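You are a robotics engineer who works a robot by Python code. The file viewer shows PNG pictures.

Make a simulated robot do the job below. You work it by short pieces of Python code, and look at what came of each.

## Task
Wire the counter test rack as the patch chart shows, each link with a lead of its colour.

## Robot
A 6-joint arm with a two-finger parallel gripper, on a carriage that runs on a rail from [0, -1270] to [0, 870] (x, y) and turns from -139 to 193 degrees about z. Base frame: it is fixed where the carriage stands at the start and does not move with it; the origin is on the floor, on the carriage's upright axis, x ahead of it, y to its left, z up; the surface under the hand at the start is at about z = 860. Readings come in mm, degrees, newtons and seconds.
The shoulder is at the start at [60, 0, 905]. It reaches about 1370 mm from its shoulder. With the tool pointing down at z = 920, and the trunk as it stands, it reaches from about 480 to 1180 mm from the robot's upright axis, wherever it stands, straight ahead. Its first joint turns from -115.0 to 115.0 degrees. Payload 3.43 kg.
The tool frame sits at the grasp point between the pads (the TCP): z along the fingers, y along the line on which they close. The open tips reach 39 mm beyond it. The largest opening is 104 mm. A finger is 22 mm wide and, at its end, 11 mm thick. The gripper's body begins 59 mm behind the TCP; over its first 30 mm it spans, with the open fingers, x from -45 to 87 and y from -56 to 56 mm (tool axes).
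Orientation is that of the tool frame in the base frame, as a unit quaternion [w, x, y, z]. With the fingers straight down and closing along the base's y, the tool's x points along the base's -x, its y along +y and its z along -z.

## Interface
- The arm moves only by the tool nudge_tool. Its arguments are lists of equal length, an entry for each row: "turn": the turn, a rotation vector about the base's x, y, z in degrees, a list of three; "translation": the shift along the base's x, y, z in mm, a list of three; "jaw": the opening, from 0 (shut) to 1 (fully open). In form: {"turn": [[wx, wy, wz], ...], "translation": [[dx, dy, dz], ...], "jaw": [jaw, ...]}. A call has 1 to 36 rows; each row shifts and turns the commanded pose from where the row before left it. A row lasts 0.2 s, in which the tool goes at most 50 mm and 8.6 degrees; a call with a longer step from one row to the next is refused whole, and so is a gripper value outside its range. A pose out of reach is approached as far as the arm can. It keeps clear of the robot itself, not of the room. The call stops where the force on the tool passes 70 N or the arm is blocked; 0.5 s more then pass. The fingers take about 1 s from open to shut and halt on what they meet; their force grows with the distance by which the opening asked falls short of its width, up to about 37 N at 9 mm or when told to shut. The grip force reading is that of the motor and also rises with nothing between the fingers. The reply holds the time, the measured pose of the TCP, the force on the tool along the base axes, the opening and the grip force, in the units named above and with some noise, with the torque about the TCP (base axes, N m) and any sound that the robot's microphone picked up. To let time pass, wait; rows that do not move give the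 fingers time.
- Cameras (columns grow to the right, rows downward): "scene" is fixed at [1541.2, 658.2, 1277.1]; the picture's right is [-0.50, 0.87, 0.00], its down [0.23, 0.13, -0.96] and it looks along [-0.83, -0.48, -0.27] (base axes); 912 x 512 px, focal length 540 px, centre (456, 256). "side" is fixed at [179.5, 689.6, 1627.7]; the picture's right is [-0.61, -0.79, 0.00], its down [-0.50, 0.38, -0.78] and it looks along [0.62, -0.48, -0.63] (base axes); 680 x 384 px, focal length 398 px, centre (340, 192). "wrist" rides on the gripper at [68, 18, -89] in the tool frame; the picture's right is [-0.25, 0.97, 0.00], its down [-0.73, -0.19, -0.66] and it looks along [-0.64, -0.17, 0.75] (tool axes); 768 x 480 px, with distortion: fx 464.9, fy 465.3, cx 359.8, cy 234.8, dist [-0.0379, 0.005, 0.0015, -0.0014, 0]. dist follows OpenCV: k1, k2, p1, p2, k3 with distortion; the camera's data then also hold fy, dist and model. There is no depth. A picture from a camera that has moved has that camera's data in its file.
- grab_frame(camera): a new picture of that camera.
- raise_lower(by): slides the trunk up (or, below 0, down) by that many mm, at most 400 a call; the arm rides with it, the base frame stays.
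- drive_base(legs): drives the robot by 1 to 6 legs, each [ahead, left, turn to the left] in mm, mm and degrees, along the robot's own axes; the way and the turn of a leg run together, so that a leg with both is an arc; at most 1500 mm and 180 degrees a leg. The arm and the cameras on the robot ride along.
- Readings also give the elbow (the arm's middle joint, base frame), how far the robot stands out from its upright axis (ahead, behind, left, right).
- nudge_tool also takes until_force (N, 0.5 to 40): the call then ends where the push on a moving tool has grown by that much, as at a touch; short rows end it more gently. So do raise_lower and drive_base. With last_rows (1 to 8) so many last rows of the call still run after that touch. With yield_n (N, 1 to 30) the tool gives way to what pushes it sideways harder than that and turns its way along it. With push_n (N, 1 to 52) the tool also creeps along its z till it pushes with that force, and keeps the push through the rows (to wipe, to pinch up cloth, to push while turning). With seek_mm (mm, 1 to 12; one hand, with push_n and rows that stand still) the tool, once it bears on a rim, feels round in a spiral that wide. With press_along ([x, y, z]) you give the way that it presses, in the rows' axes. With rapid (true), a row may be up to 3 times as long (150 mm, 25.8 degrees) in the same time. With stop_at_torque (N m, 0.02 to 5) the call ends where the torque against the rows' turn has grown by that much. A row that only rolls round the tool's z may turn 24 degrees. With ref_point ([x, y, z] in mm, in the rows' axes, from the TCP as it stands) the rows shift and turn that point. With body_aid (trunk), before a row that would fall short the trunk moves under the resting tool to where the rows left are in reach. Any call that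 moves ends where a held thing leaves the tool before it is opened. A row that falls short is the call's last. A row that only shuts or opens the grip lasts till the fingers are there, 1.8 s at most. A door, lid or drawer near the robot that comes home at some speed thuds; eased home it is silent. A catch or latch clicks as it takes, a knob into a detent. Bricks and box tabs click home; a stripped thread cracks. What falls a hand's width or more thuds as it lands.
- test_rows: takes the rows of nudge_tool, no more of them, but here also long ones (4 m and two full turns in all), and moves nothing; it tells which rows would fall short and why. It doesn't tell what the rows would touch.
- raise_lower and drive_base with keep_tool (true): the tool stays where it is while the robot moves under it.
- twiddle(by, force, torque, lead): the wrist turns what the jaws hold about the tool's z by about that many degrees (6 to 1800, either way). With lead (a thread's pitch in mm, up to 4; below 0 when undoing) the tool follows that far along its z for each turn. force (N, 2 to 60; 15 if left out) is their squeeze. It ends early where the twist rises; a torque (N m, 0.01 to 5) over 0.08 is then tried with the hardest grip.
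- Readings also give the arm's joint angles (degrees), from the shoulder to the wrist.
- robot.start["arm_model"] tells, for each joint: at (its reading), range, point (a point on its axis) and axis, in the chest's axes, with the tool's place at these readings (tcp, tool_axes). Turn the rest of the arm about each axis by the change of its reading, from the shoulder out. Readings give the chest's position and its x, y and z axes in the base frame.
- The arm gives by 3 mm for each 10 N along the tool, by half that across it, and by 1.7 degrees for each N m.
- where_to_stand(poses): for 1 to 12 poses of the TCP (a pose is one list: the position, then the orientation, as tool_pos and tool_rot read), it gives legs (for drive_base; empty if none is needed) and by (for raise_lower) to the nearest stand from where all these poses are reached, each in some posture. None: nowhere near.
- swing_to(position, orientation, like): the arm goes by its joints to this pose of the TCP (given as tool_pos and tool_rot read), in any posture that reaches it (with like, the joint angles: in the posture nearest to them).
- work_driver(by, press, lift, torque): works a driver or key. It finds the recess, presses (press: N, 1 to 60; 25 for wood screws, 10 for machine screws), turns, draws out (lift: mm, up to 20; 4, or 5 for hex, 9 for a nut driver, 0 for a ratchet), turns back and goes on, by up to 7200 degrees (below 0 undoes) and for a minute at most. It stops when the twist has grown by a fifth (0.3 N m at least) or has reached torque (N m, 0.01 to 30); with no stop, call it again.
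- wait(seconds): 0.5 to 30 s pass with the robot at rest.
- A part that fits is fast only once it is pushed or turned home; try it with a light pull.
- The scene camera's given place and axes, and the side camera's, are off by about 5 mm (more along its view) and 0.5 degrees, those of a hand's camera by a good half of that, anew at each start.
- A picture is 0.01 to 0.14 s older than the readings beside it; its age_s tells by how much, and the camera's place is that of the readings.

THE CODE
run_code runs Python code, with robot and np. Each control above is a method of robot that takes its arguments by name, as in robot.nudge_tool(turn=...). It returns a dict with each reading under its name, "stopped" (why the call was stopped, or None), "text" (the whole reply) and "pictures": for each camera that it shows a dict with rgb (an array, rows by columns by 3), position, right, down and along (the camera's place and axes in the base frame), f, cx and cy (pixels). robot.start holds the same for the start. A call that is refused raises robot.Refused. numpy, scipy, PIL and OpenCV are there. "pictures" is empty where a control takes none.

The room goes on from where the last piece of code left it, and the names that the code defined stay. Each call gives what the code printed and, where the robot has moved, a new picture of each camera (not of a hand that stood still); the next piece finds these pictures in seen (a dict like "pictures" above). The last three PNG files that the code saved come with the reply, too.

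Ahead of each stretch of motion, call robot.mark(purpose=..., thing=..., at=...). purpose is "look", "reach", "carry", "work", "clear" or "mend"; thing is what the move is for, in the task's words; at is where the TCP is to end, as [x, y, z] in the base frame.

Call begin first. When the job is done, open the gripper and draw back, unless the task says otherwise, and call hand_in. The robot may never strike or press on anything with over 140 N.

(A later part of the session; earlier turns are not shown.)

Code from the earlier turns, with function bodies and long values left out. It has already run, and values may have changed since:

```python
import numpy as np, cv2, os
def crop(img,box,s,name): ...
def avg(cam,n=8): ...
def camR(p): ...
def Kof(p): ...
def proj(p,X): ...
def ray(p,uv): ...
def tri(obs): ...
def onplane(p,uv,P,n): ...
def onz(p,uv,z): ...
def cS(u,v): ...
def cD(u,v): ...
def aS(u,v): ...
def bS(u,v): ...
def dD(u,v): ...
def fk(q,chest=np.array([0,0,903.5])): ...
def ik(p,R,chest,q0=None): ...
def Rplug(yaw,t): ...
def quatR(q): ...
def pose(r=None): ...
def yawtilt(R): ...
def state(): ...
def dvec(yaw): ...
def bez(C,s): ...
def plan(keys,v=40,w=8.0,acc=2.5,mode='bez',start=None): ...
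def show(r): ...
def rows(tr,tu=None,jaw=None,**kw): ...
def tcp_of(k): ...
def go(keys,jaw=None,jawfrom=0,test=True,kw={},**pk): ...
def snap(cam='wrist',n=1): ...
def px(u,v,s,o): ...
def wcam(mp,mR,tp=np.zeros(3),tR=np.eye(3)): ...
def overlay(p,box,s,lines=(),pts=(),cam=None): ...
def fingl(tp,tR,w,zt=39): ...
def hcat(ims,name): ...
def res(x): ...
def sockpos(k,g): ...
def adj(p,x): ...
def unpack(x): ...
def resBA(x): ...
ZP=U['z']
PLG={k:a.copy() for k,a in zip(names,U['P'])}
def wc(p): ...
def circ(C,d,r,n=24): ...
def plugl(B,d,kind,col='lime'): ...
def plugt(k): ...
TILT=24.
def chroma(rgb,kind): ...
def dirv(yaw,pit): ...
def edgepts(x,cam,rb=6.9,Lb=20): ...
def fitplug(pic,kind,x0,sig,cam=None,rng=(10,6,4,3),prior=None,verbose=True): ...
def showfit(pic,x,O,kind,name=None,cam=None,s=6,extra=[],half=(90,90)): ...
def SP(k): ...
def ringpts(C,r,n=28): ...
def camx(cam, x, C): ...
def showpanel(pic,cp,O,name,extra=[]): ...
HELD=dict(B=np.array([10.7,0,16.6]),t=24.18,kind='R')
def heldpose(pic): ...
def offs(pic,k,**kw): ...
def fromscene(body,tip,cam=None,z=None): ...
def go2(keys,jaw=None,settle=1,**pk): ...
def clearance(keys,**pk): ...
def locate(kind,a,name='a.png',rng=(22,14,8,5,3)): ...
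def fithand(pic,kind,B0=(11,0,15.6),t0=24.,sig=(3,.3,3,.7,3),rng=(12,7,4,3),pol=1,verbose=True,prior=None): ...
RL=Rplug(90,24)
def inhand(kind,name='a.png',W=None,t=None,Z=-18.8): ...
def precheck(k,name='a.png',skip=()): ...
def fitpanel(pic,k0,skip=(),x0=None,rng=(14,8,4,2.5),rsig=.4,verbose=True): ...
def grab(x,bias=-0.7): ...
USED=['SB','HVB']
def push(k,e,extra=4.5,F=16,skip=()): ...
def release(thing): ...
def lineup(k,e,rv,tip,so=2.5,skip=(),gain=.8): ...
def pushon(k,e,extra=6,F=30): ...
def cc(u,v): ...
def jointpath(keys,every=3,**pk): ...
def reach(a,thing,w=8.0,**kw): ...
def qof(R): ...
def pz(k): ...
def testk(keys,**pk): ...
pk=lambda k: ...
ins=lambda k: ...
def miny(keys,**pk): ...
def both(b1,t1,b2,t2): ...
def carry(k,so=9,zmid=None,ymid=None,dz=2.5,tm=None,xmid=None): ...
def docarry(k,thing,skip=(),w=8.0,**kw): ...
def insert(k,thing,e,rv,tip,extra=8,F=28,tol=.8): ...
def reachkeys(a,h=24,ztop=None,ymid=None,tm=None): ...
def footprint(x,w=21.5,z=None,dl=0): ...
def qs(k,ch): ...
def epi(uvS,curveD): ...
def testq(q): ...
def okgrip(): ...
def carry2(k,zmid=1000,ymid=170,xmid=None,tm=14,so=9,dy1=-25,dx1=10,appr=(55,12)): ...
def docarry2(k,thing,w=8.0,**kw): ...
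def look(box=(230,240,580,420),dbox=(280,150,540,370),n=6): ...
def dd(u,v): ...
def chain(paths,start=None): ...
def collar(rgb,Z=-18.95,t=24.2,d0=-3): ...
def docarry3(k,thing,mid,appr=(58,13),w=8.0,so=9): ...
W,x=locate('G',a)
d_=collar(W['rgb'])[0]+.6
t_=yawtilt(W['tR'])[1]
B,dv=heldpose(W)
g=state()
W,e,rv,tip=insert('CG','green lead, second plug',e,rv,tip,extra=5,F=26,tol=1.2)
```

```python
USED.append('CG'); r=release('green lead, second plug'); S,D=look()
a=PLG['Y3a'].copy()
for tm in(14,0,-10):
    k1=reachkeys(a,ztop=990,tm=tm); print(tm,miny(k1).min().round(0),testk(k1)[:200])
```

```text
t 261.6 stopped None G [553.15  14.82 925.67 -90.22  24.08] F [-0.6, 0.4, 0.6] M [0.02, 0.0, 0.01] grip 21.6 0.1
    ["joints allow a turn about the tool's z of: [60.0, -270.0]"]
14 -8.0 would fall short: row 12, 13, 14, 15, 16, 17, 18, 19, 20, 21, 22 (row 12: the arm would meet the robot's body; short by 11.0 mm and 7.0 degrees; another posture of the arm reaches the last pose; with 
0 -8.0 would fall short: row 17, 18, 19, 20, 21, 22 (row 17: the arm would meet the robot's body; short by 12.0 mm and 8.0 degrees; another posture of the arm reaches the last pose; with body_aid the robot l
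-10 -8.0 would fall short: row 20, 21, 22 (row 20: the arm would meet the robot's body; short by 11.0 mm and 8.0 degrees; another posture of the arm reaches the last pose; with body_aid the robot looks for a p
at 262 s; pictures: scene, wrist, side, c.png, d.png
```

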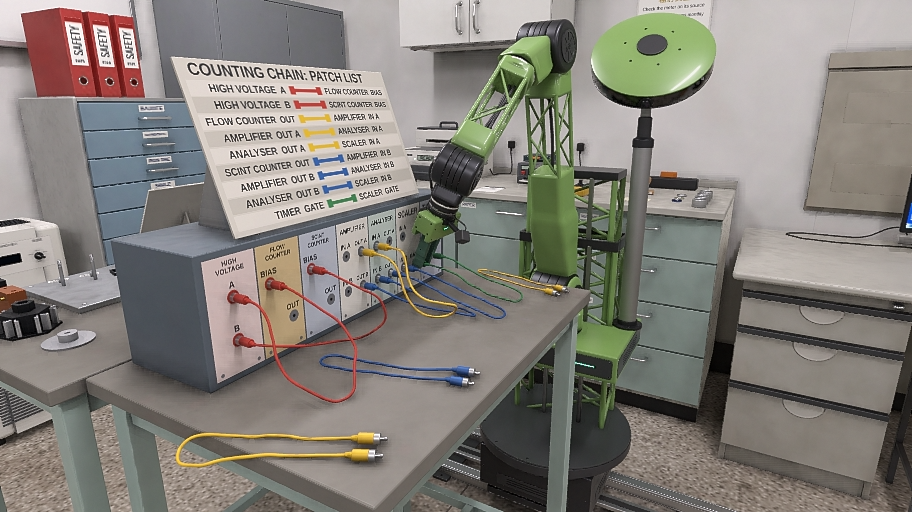

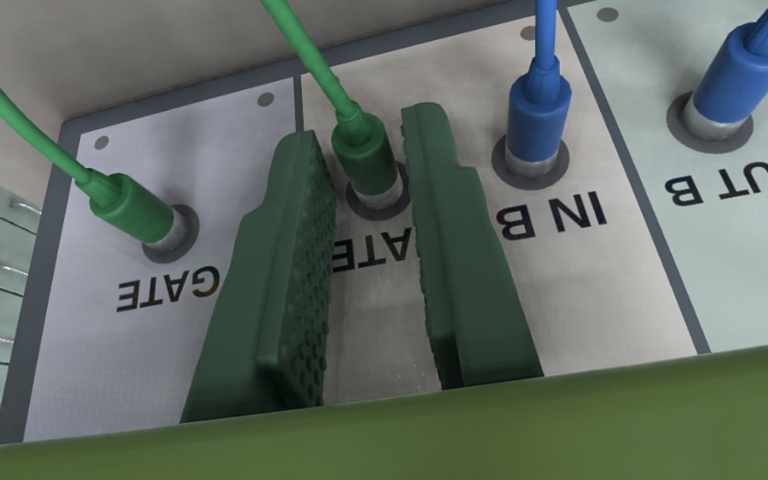

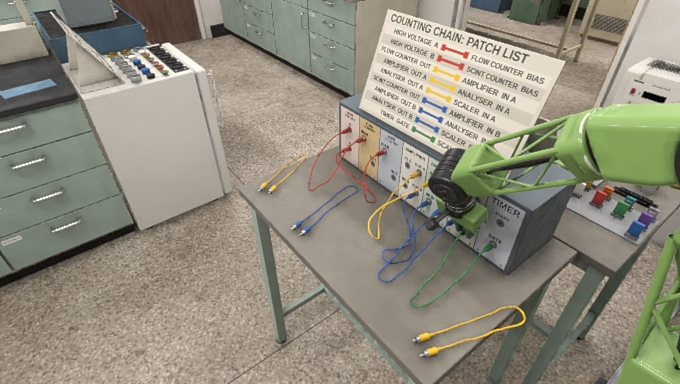

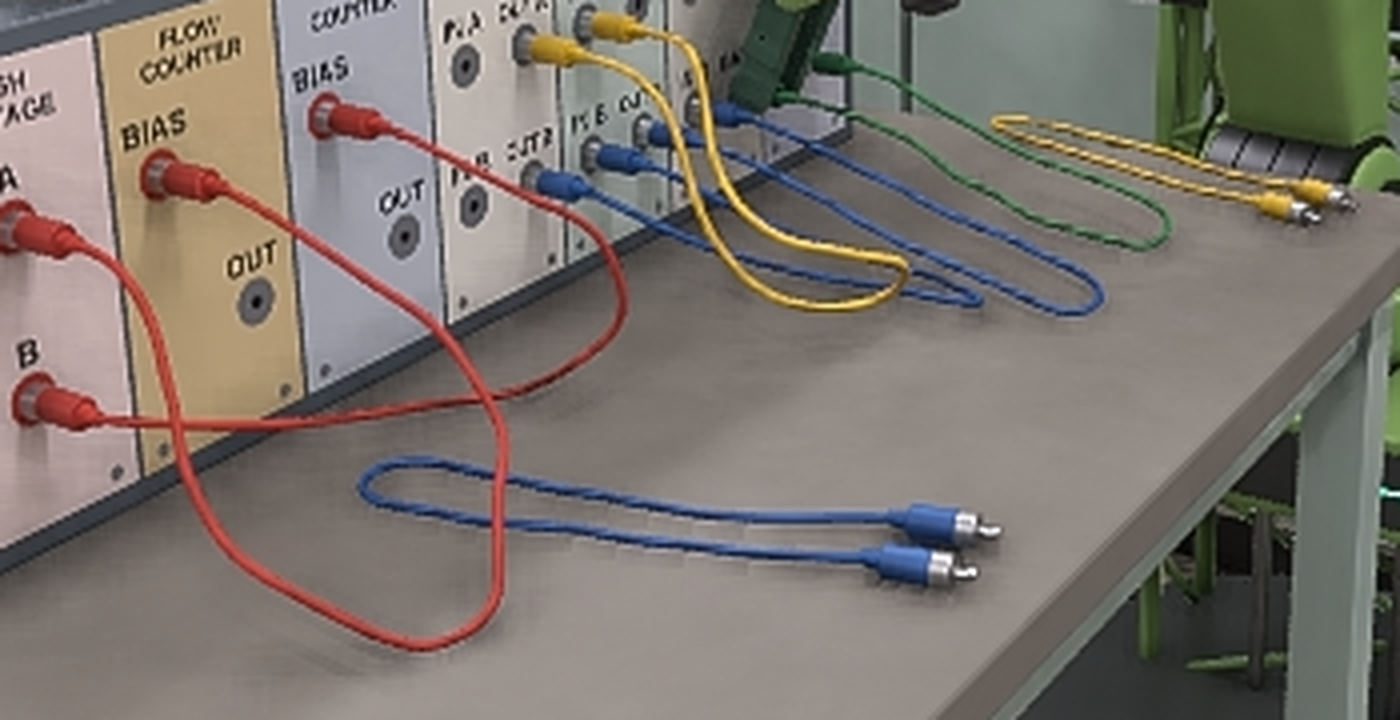

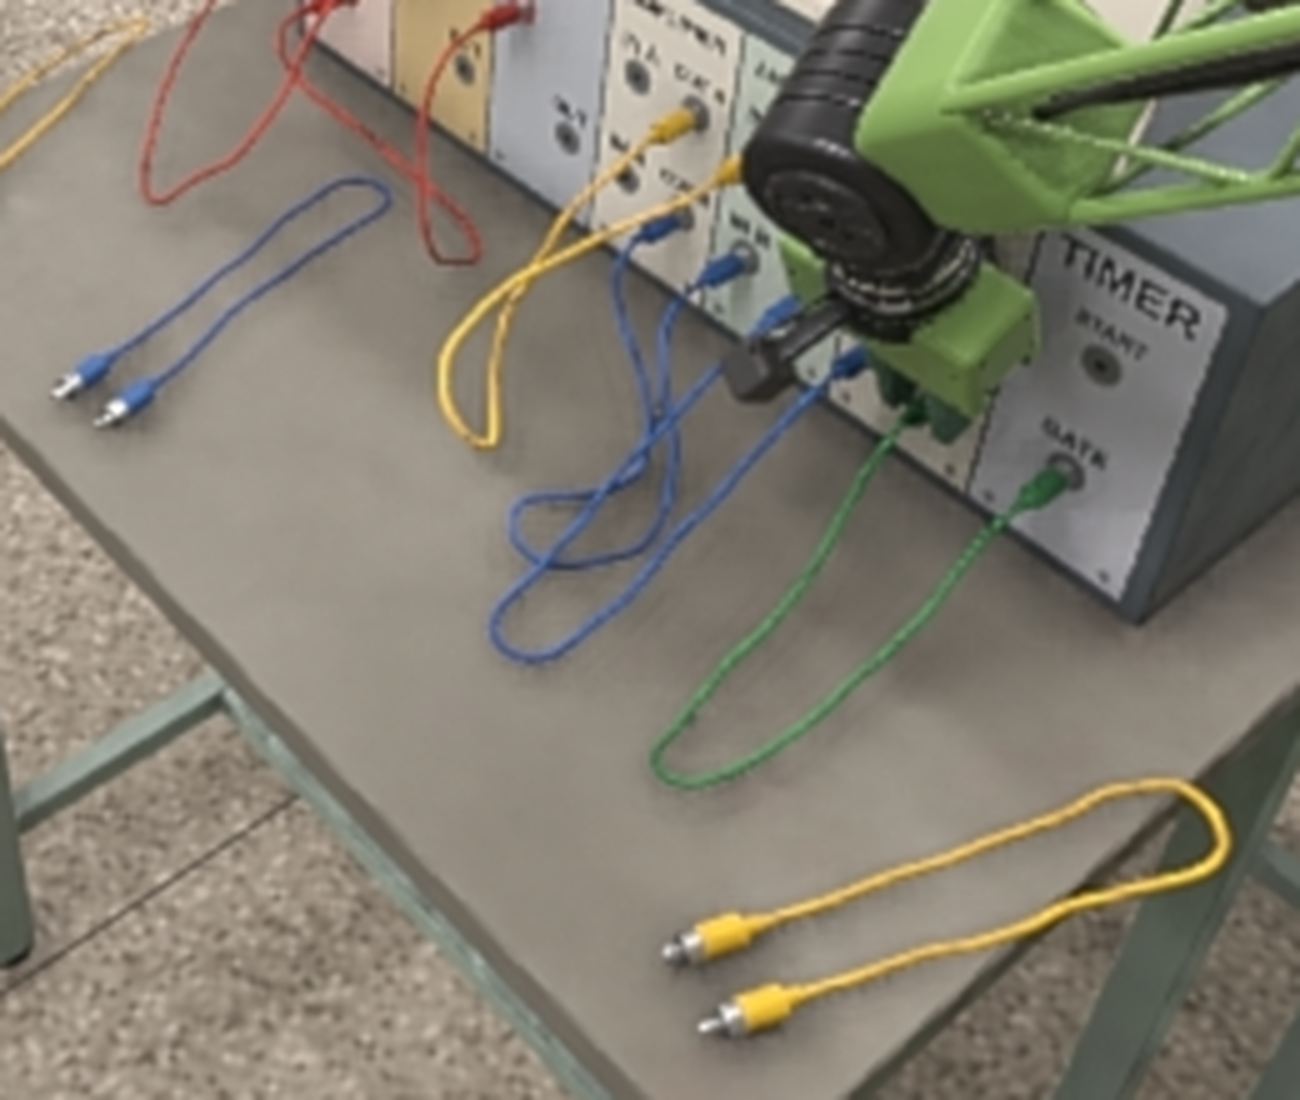

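```python
g=state(); k0=reachkeys(a); e_=k0[-1]
k1=[np.r_[g[0],g[1]+20,g[2]+55,g[3],24],np.r_[555,145,1010,-65,12],np.r_[520,240,1000,62,8],np.r_[e_[0]+8,e_[1]-8,945,a[2],24],e_]
print(miny(k1).round(0)); print(testk(k1)[:300]); jointpath(k1)
k2=[[470,250,950,70,24],[600,235,1020,45,14],[610,170,1040,-70,14],[597,88,1009,-90,24],[597,32,997,-90,24]]
t,pts=chain([k1,k2]); print(t[:300])
for i,p_ in enumerate(pts): print(i+1,p_)
```

```text
[ -8.  -5.   9.  28.  40.  51.  62.  69.  76.  83.  91.  97. 100. 103. 105. 106. 108. 109. 109. 109. 107. 105. 101.  99. 100.]
every row is in reach
0 [553.  15. 926.] -90.0 [  6.   6. 125. -31.  51. 105.] 0.0 wrist [ 553.   99. 1140.]
3 [552.  56. 966.] -79.0 [  2.   2. 123. -26.  53.  93.] 0.0 wrist [ 538.  128. 1184.]
6 [545. 102. 982.] -56.0 [ -0.  -1. 123. -20.  49.  69.] 0.0 wrist [ 511.  152. 1204.]
9 [536. 137. 987.] -32.0 [ -2.  -3. 124. -13.  45.  43.] 0.0 wrist [ 490.  166. 1211.]
12 [524. 168. 986.] -9.0 [ -4.  -4. 126.  -5.  43.  15.] 0.0 wrist [ 474.  175. 1211.]
15 [508. 194. 980.] 15.0 [ -5.  -5. 128.   4.  42. -13.] 0.0 wrist [ 459.  181. 1205.]
18 [488. 219. 968.] 38.0 [ -5.  -5. 130.  14.  42. -42.] 0.0 wrist [ 444.  184. 1191.]
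21 [457. 241. 941.] 62.0 [ -5.  -5. 135.  25.  42. -75.] 0.0 wrist [ 424.  180. 1160.]
24 [429. 254. 890.] 71.0 [ -4.  -4. 142.  37.  38. -96.] 0.0 wrist [ 402.  175. 1104.]
every row is in reach
1 [553.  33. 951. -87.  23.]
2 [550.  73. 974. -71.  20.]
3 [545. 102. 982. -56.  18.]
4 [539. 126. 986. -40.  17.]
5 [532. 148. 988. -24.  16.]
6 [524. 168. 986.  -9.  15.]
7 [514. 186. 983.   7.  15.]
8 [502. 203. 977.  23.  16.]
9 [488. 219. 968.  38.  17.]
10 [470. 234. 953.  54.  19.]
11 [440. 249. 919.  69.  23.]
12 [429. 254. 890.  71.  24.]
13 [449. 252. 914.  69.  23.]
14 [497. 241. 954.  54.  21.]
15 [526. 230. 976.  39.  20.]
16 [547. 218. 990.  23.  19.]
17 [ 563.  205. 1000.    7.   18.]
18 [ 575.  191. 1008.   -9.   18.]
19 [ 584.  175. 1013.  -24.   18.]
20 [ 592.  157. 1016.  -40.   18.]
21 [ 596.  136. 1016.  -56.   19.]
22 [ 599.  109. 1014.  -72.   21.]
23 [ 598.   63. 1004.  -87.   23.]
24 [597.  32. 997. -90.  24.]
at 262 s; pictures: scene, wrist, side
```

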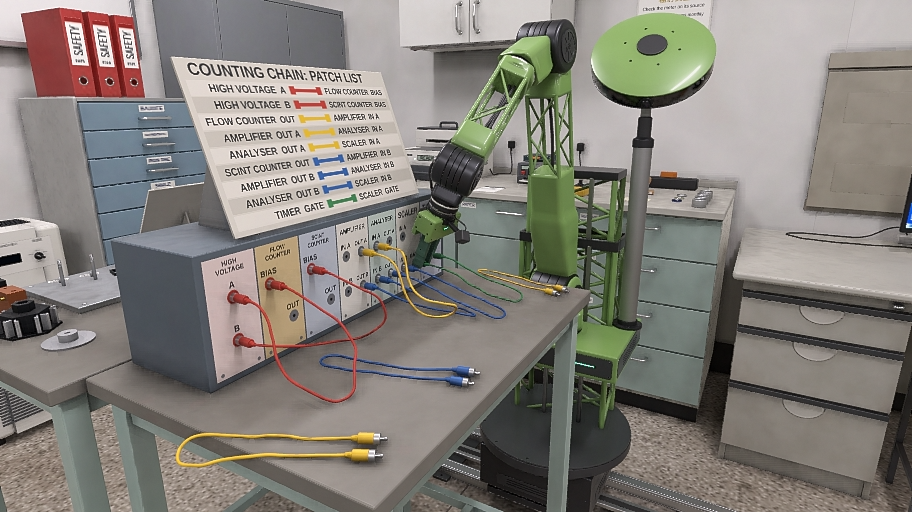

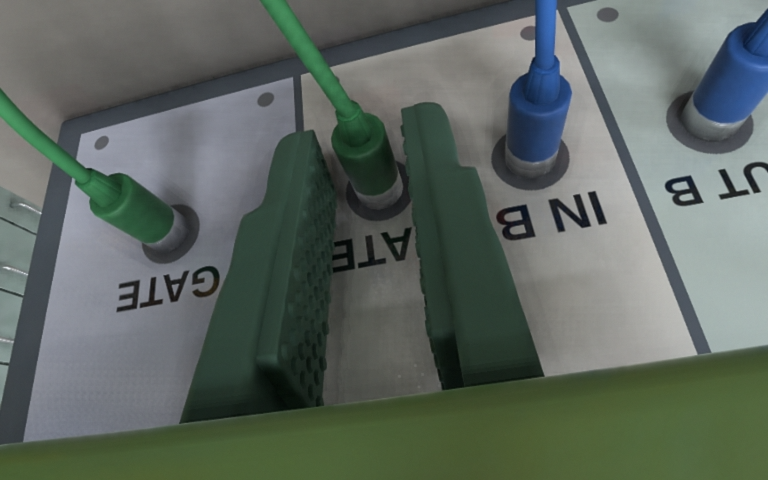

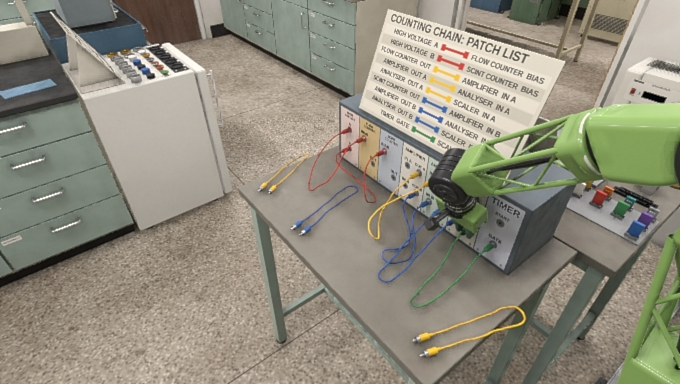

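```python
robot.mark(purpose='reach',thing='yellow lead, first plug',at=tcp_of([a[0],a[1],ZP,a[2],TILT]))
r=go2(k1); assert r is not None
W,x=locate('Y',a)
overlay(W,(250,0,520,260),4,footprint(x),cam=wc(W)).save('b.png')
```

```text
24 rows; test: every row is in reach
t 266.8 stopped None G [432.62 255.24 891.98  71.58  24.02] F [0.0, 0.4, -0.1] M [-0.03, 0.04, -0.01] grip 21.6 0.0
    ["joints allow a turn about the tool's z of: [270.0, -70.0]"]
fit [433.84 258.98 868.04  71.49   0.72] sd [0.2  0.4  0.39 0.27 0.34] n 52 of 52 med res 0.215
at 267 s; pictures: scene, wrist, side, a.png, b.png
```

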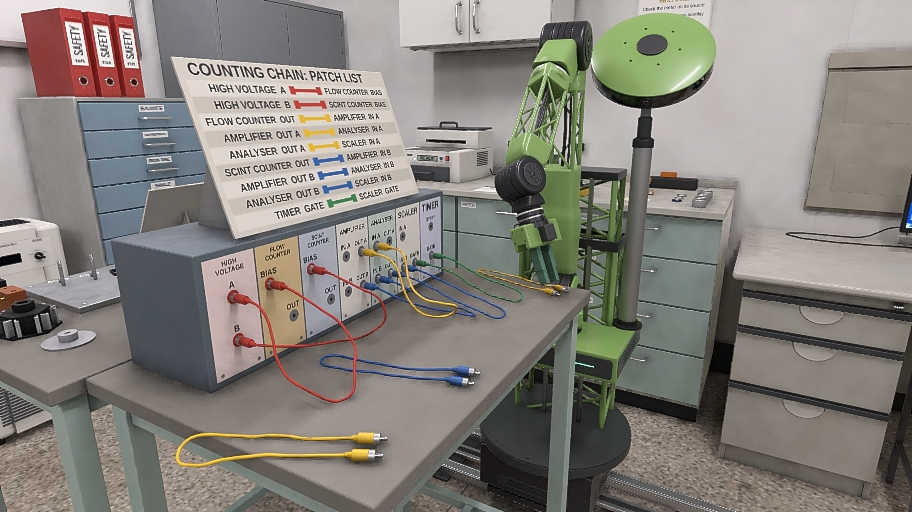

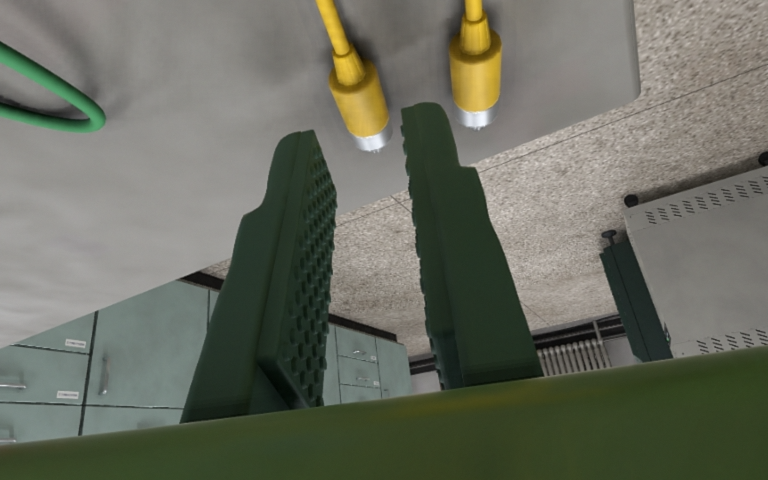

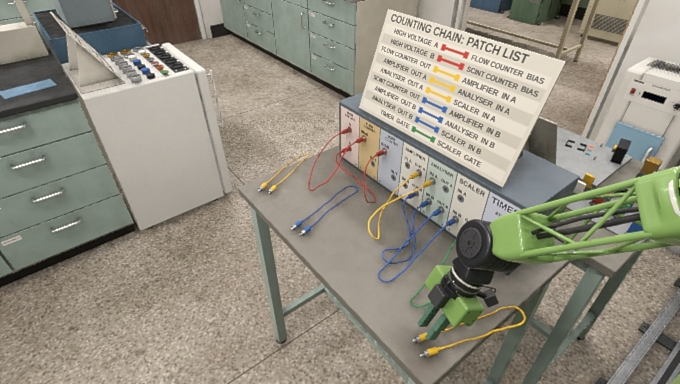

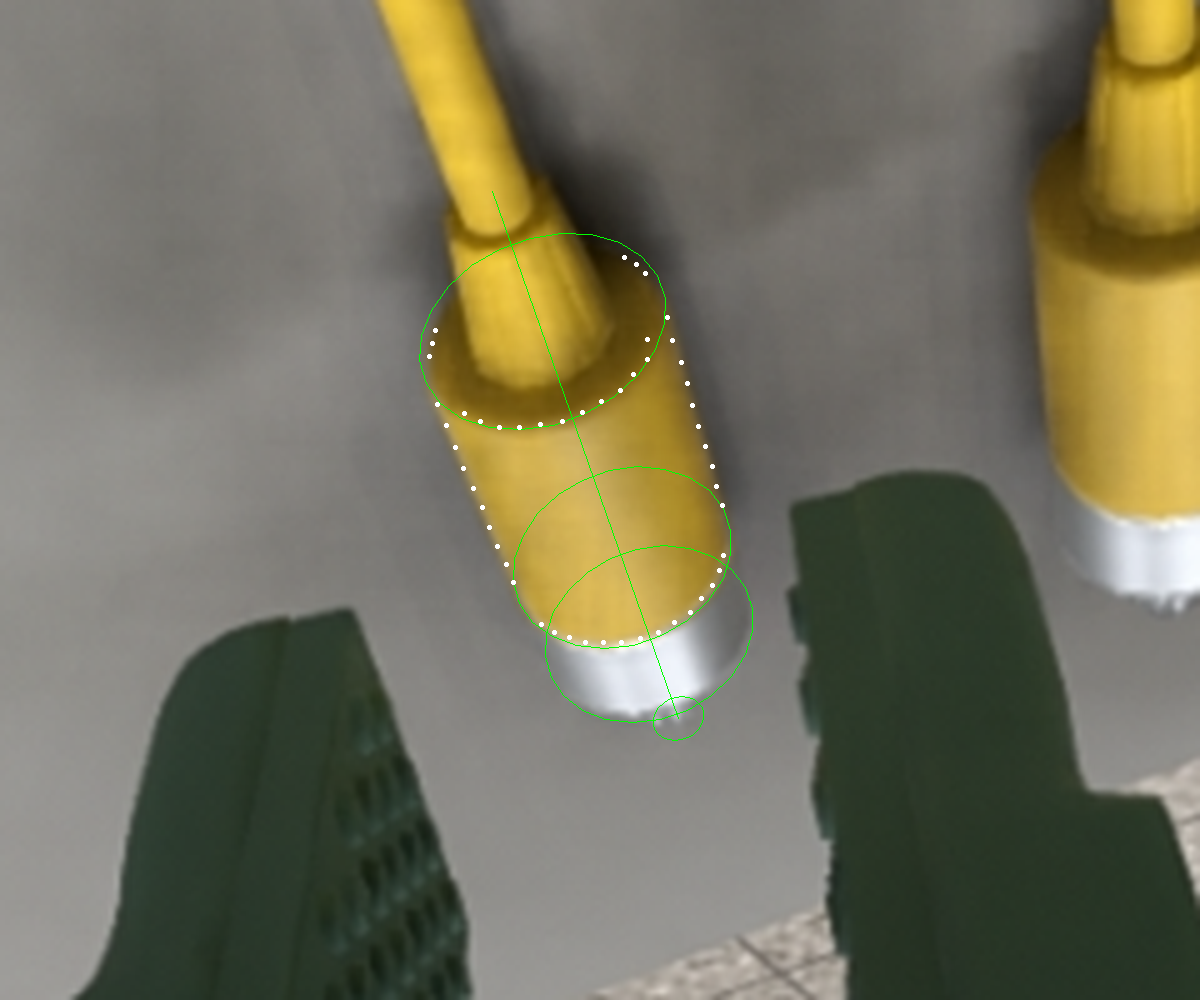

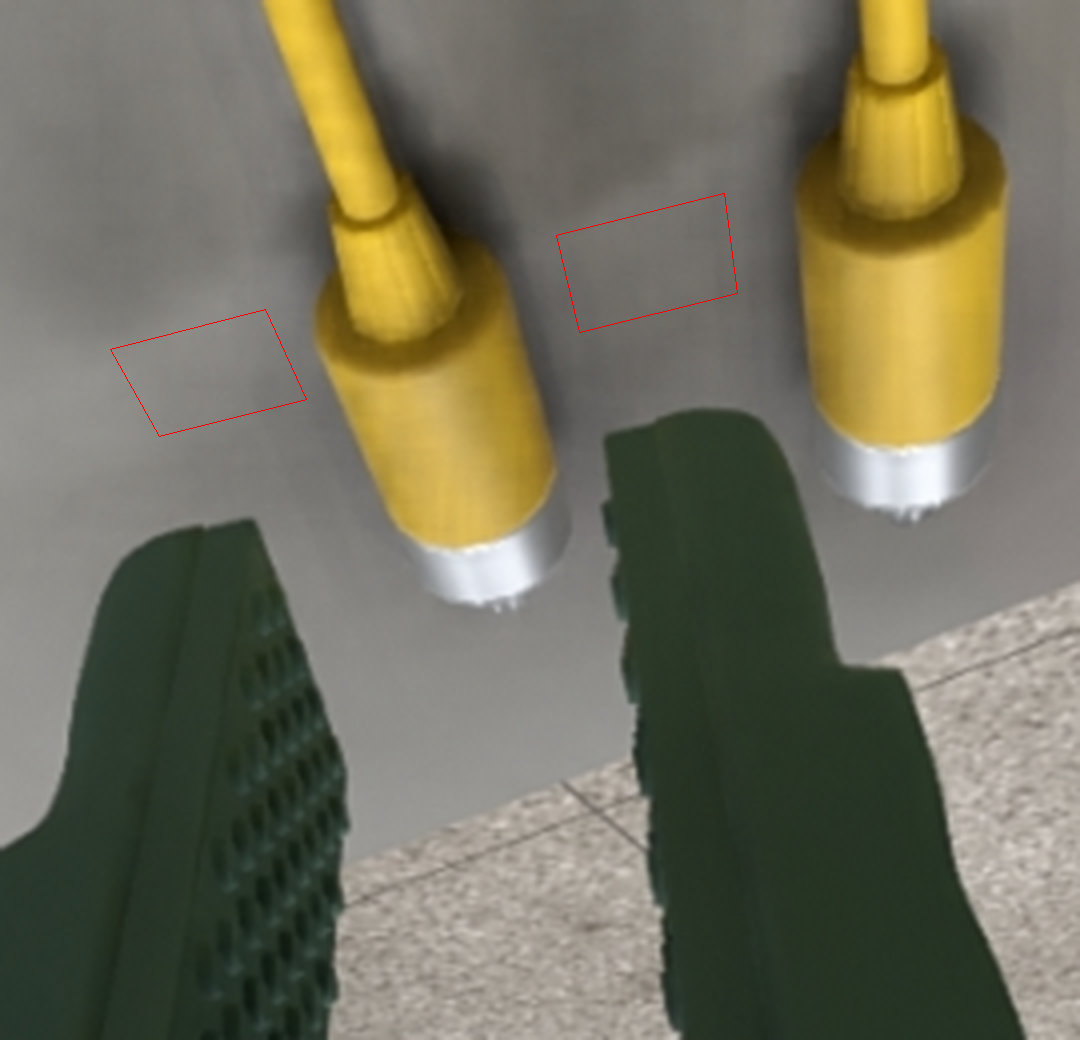

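```python
r=grab(x); W=inhand('Y'); print(okgrip(), collar(W['rgb']))
```

```text
t 270.0 stopped None G [431.04 257.78 868.76  71.58  24.25] F [-1.7, 1.7, 2.1] M [0.04, 0.0, 0.02] grip 13.7 36.3
    ["joints allow a turn about the tool's z of: [270.0, -70.0]", 'a touch in row 8; it went on from row 11']
hand fit: lat -0.15 d -2.23 Z -18.62 yaw 0.02 t 23.88 sd [0.17 0.72 0.71 0.39 1.14] n 24 res 0.25
hand fit: lat -0.05 d -1.78 Z -19.01 yaw 0.02 t 24.28 sd [0.06 0.22 0.14 0.24 0.19] n 24 res 0.3
[ 9.17  0.05 16.72] 24.28 -1.58
True (np.float64(-2.3400000000001207), np.float64(73.82780361298923))
at 270 s; pictures: scene, wrist, side, a.png
```

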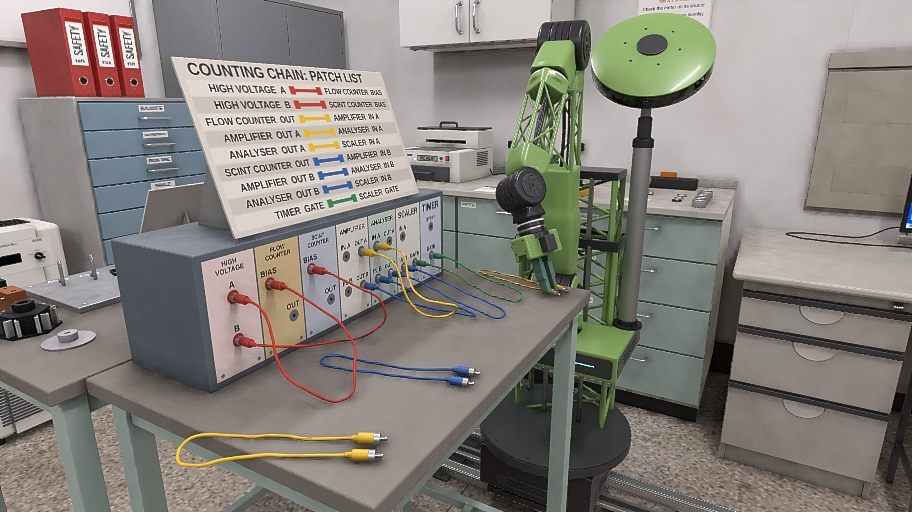

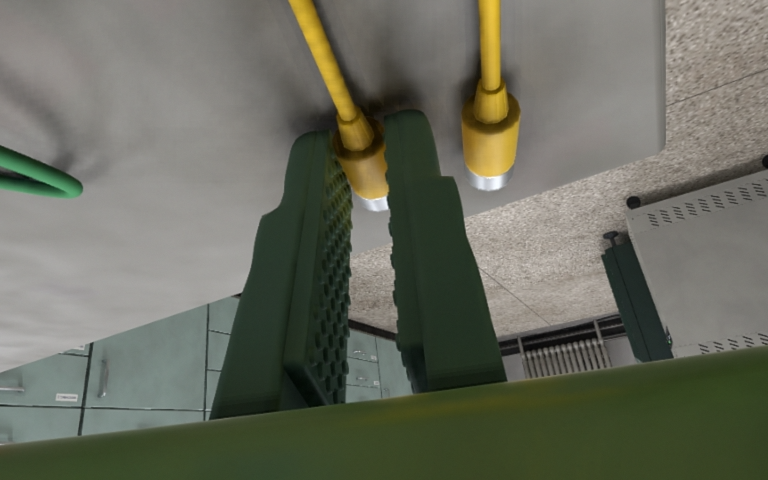

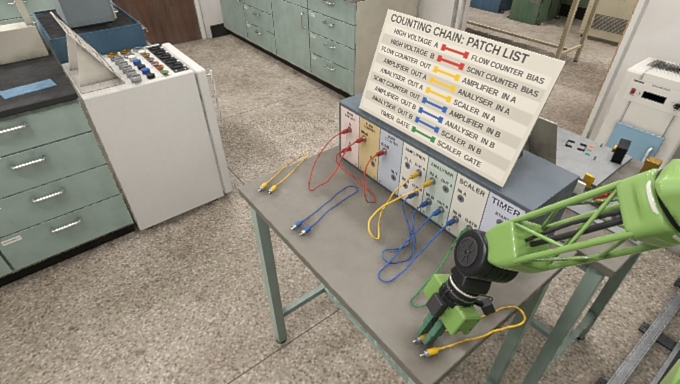

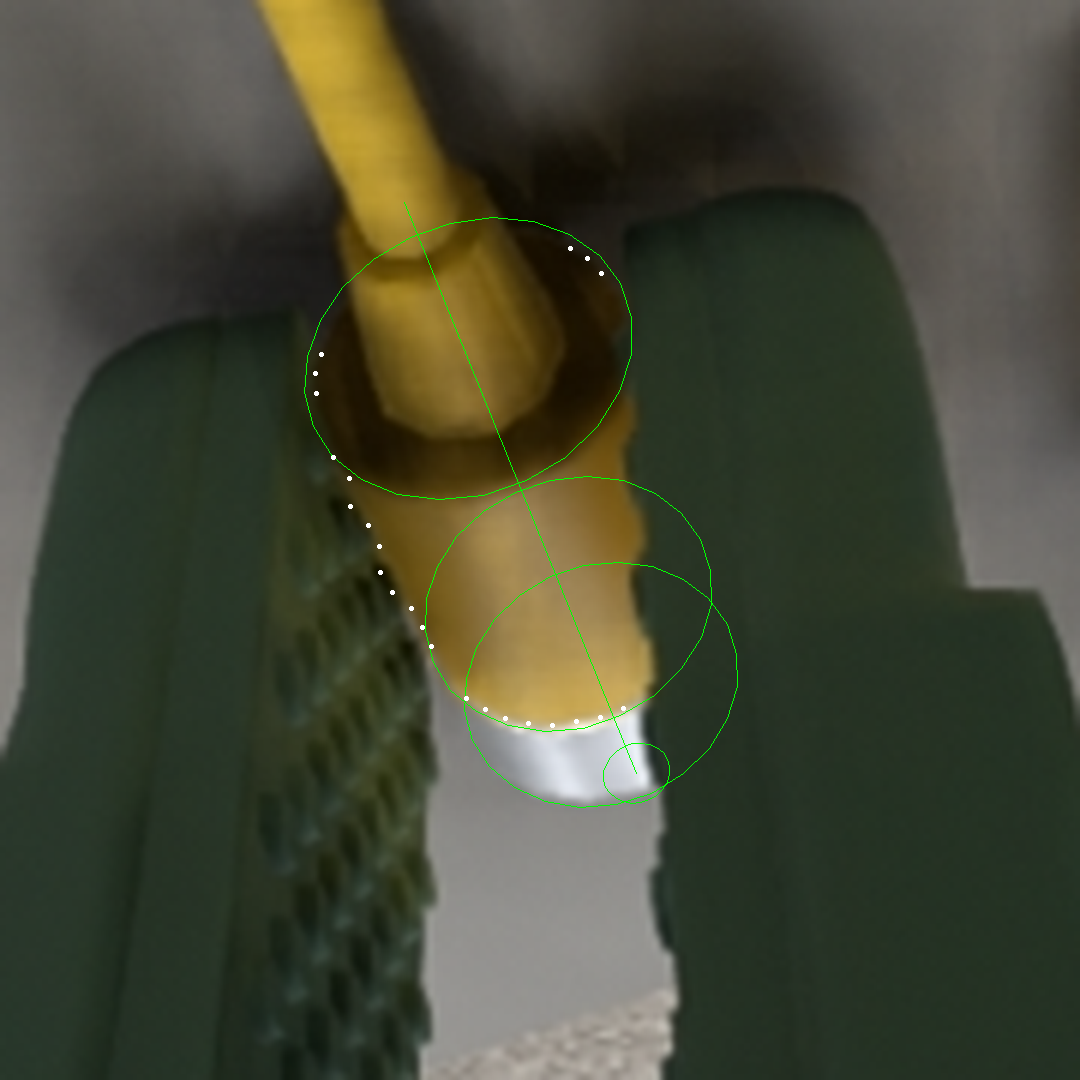

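```python
W,e,rv,tip=docarry3('CIA','yellow lead, first plug',[[470,238,950,70,24],[600,195,1020,45,14],[610,150,1040,-70,14]],appr=(52,12))
```

```text
[103. 101.  97.  94.  93.  93.  94.  96.  97.  99. 101. 102. 104. 105. 102.  97.  92.  88.  85.  78.  70.  60.  40.  18.  11.]
24 rows; test: every row is in reach
t 275.3 stopped None G [598.84  34.16 995.96 -90.14  24.26] F [1.3, 0.0, -0.9] M [0.0, 0.03, -0.05] grip 13.9 36.9
    ['mean force: [-0.18, -0.08, -0.04]', "joints allow a turn about the tool's z of: [70.0, -270.0]"]
cmd [597.41  33.78 996.82 -90.    24.28]
panel [ 1.08  0.9   2.2  -0.03 -0.11  0.  ] sd [0.04 0.1  0.06] NOA:28/0.19 CIA:10/0.19 TS:28/0.11 s5-:6/0.14 s6-:6/0.08 s6+:14/0.13
tip to socket [-0.26 -8.48  0.57] turn [-0.06  0.    0.14]
cam in tool [ 68.05  17.06 -88.1 ]
at 275 s; pictures: scene, wrist, side, a.png, b.png
```

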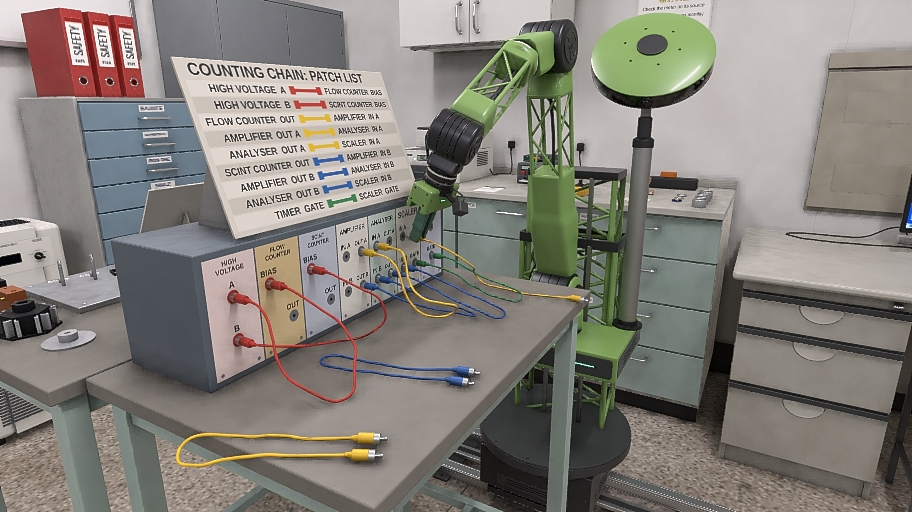

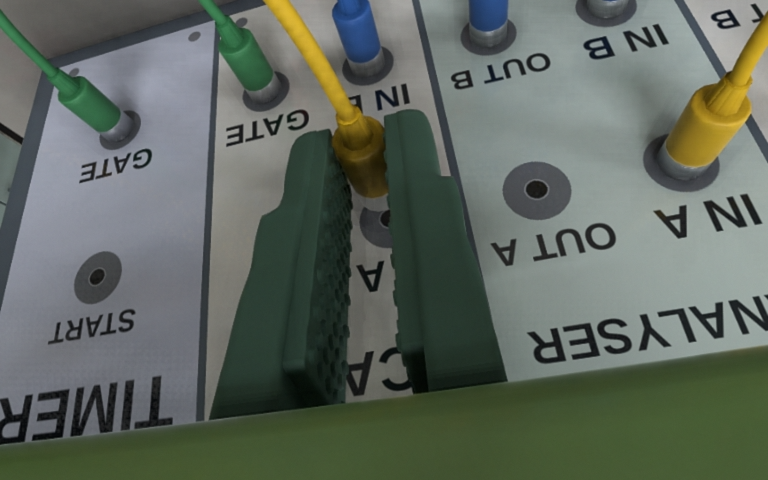

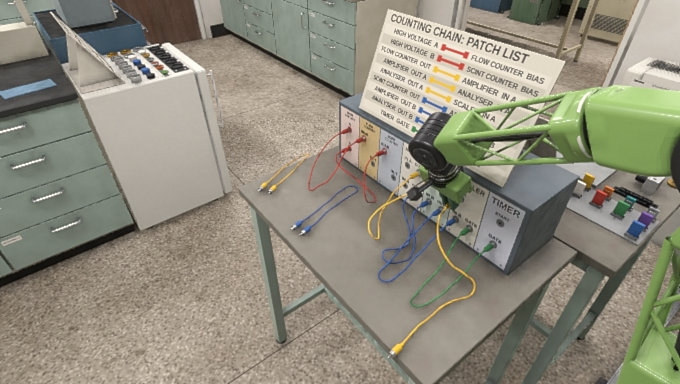

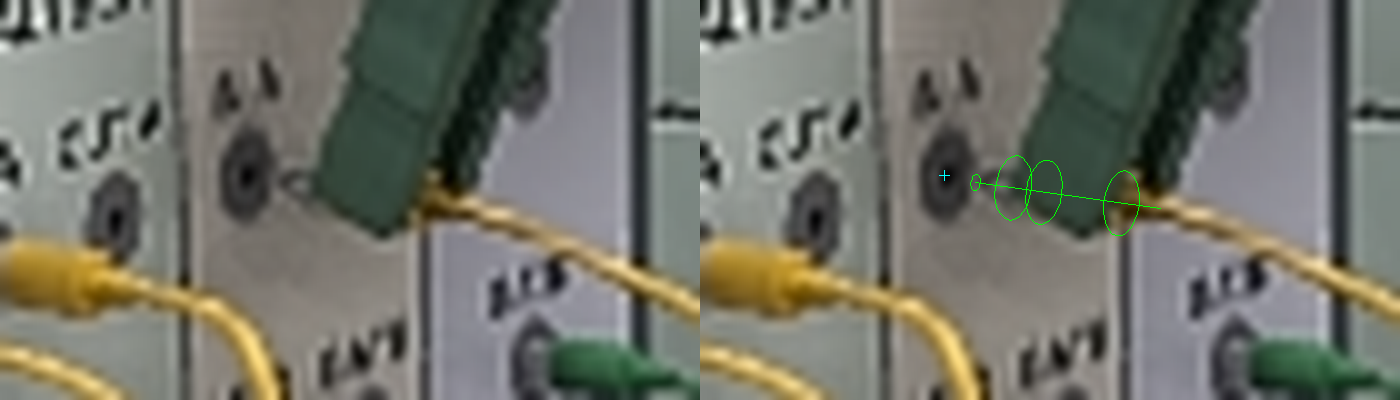

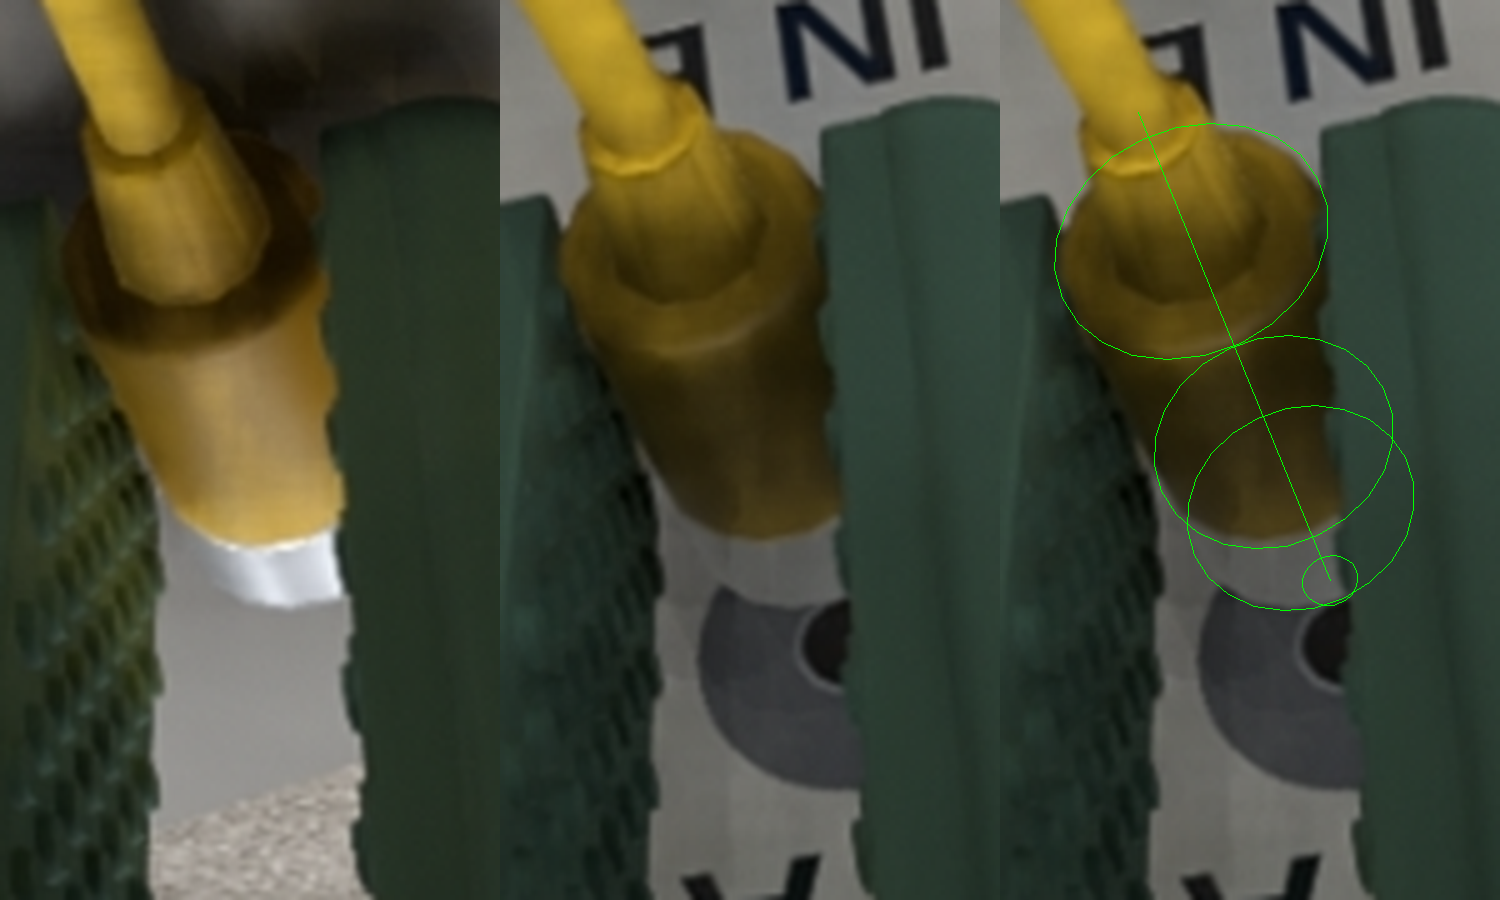

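```python
W,e,rv,tip=insert('CIA','yellow lead, first plug',e,rv,tip,extra=5,F=26,tol=1.0)
S,D=look(box=(300,220,650,400),dbox=(300,170,560,384))
```

```text
t 277.5 stopped None G [598.21  15.69 996.52 -89.9   23.26] F [0.3, 22.8, -2.8] M [0.48, -0.02, -0.03] grip 13.9 37.3
    ["joints allow a turn about the tool's z of: [70.0, -270.0]", 'heard: snap']
panel [ 0.99  1.03  1.6   0.19 -0.   -0.03] sd [0.07 0.13 0.08] NOA:28/0.12 TS:28/0.13 s6+:9/0.09
tip to socket [ 0.12 10.11  0.11] turn [-0.83  0.   -0.13]
overshoot 4.889823255374857
at 278 s; pictures: scene, wrist, side, b.png, c.png, d.png
```

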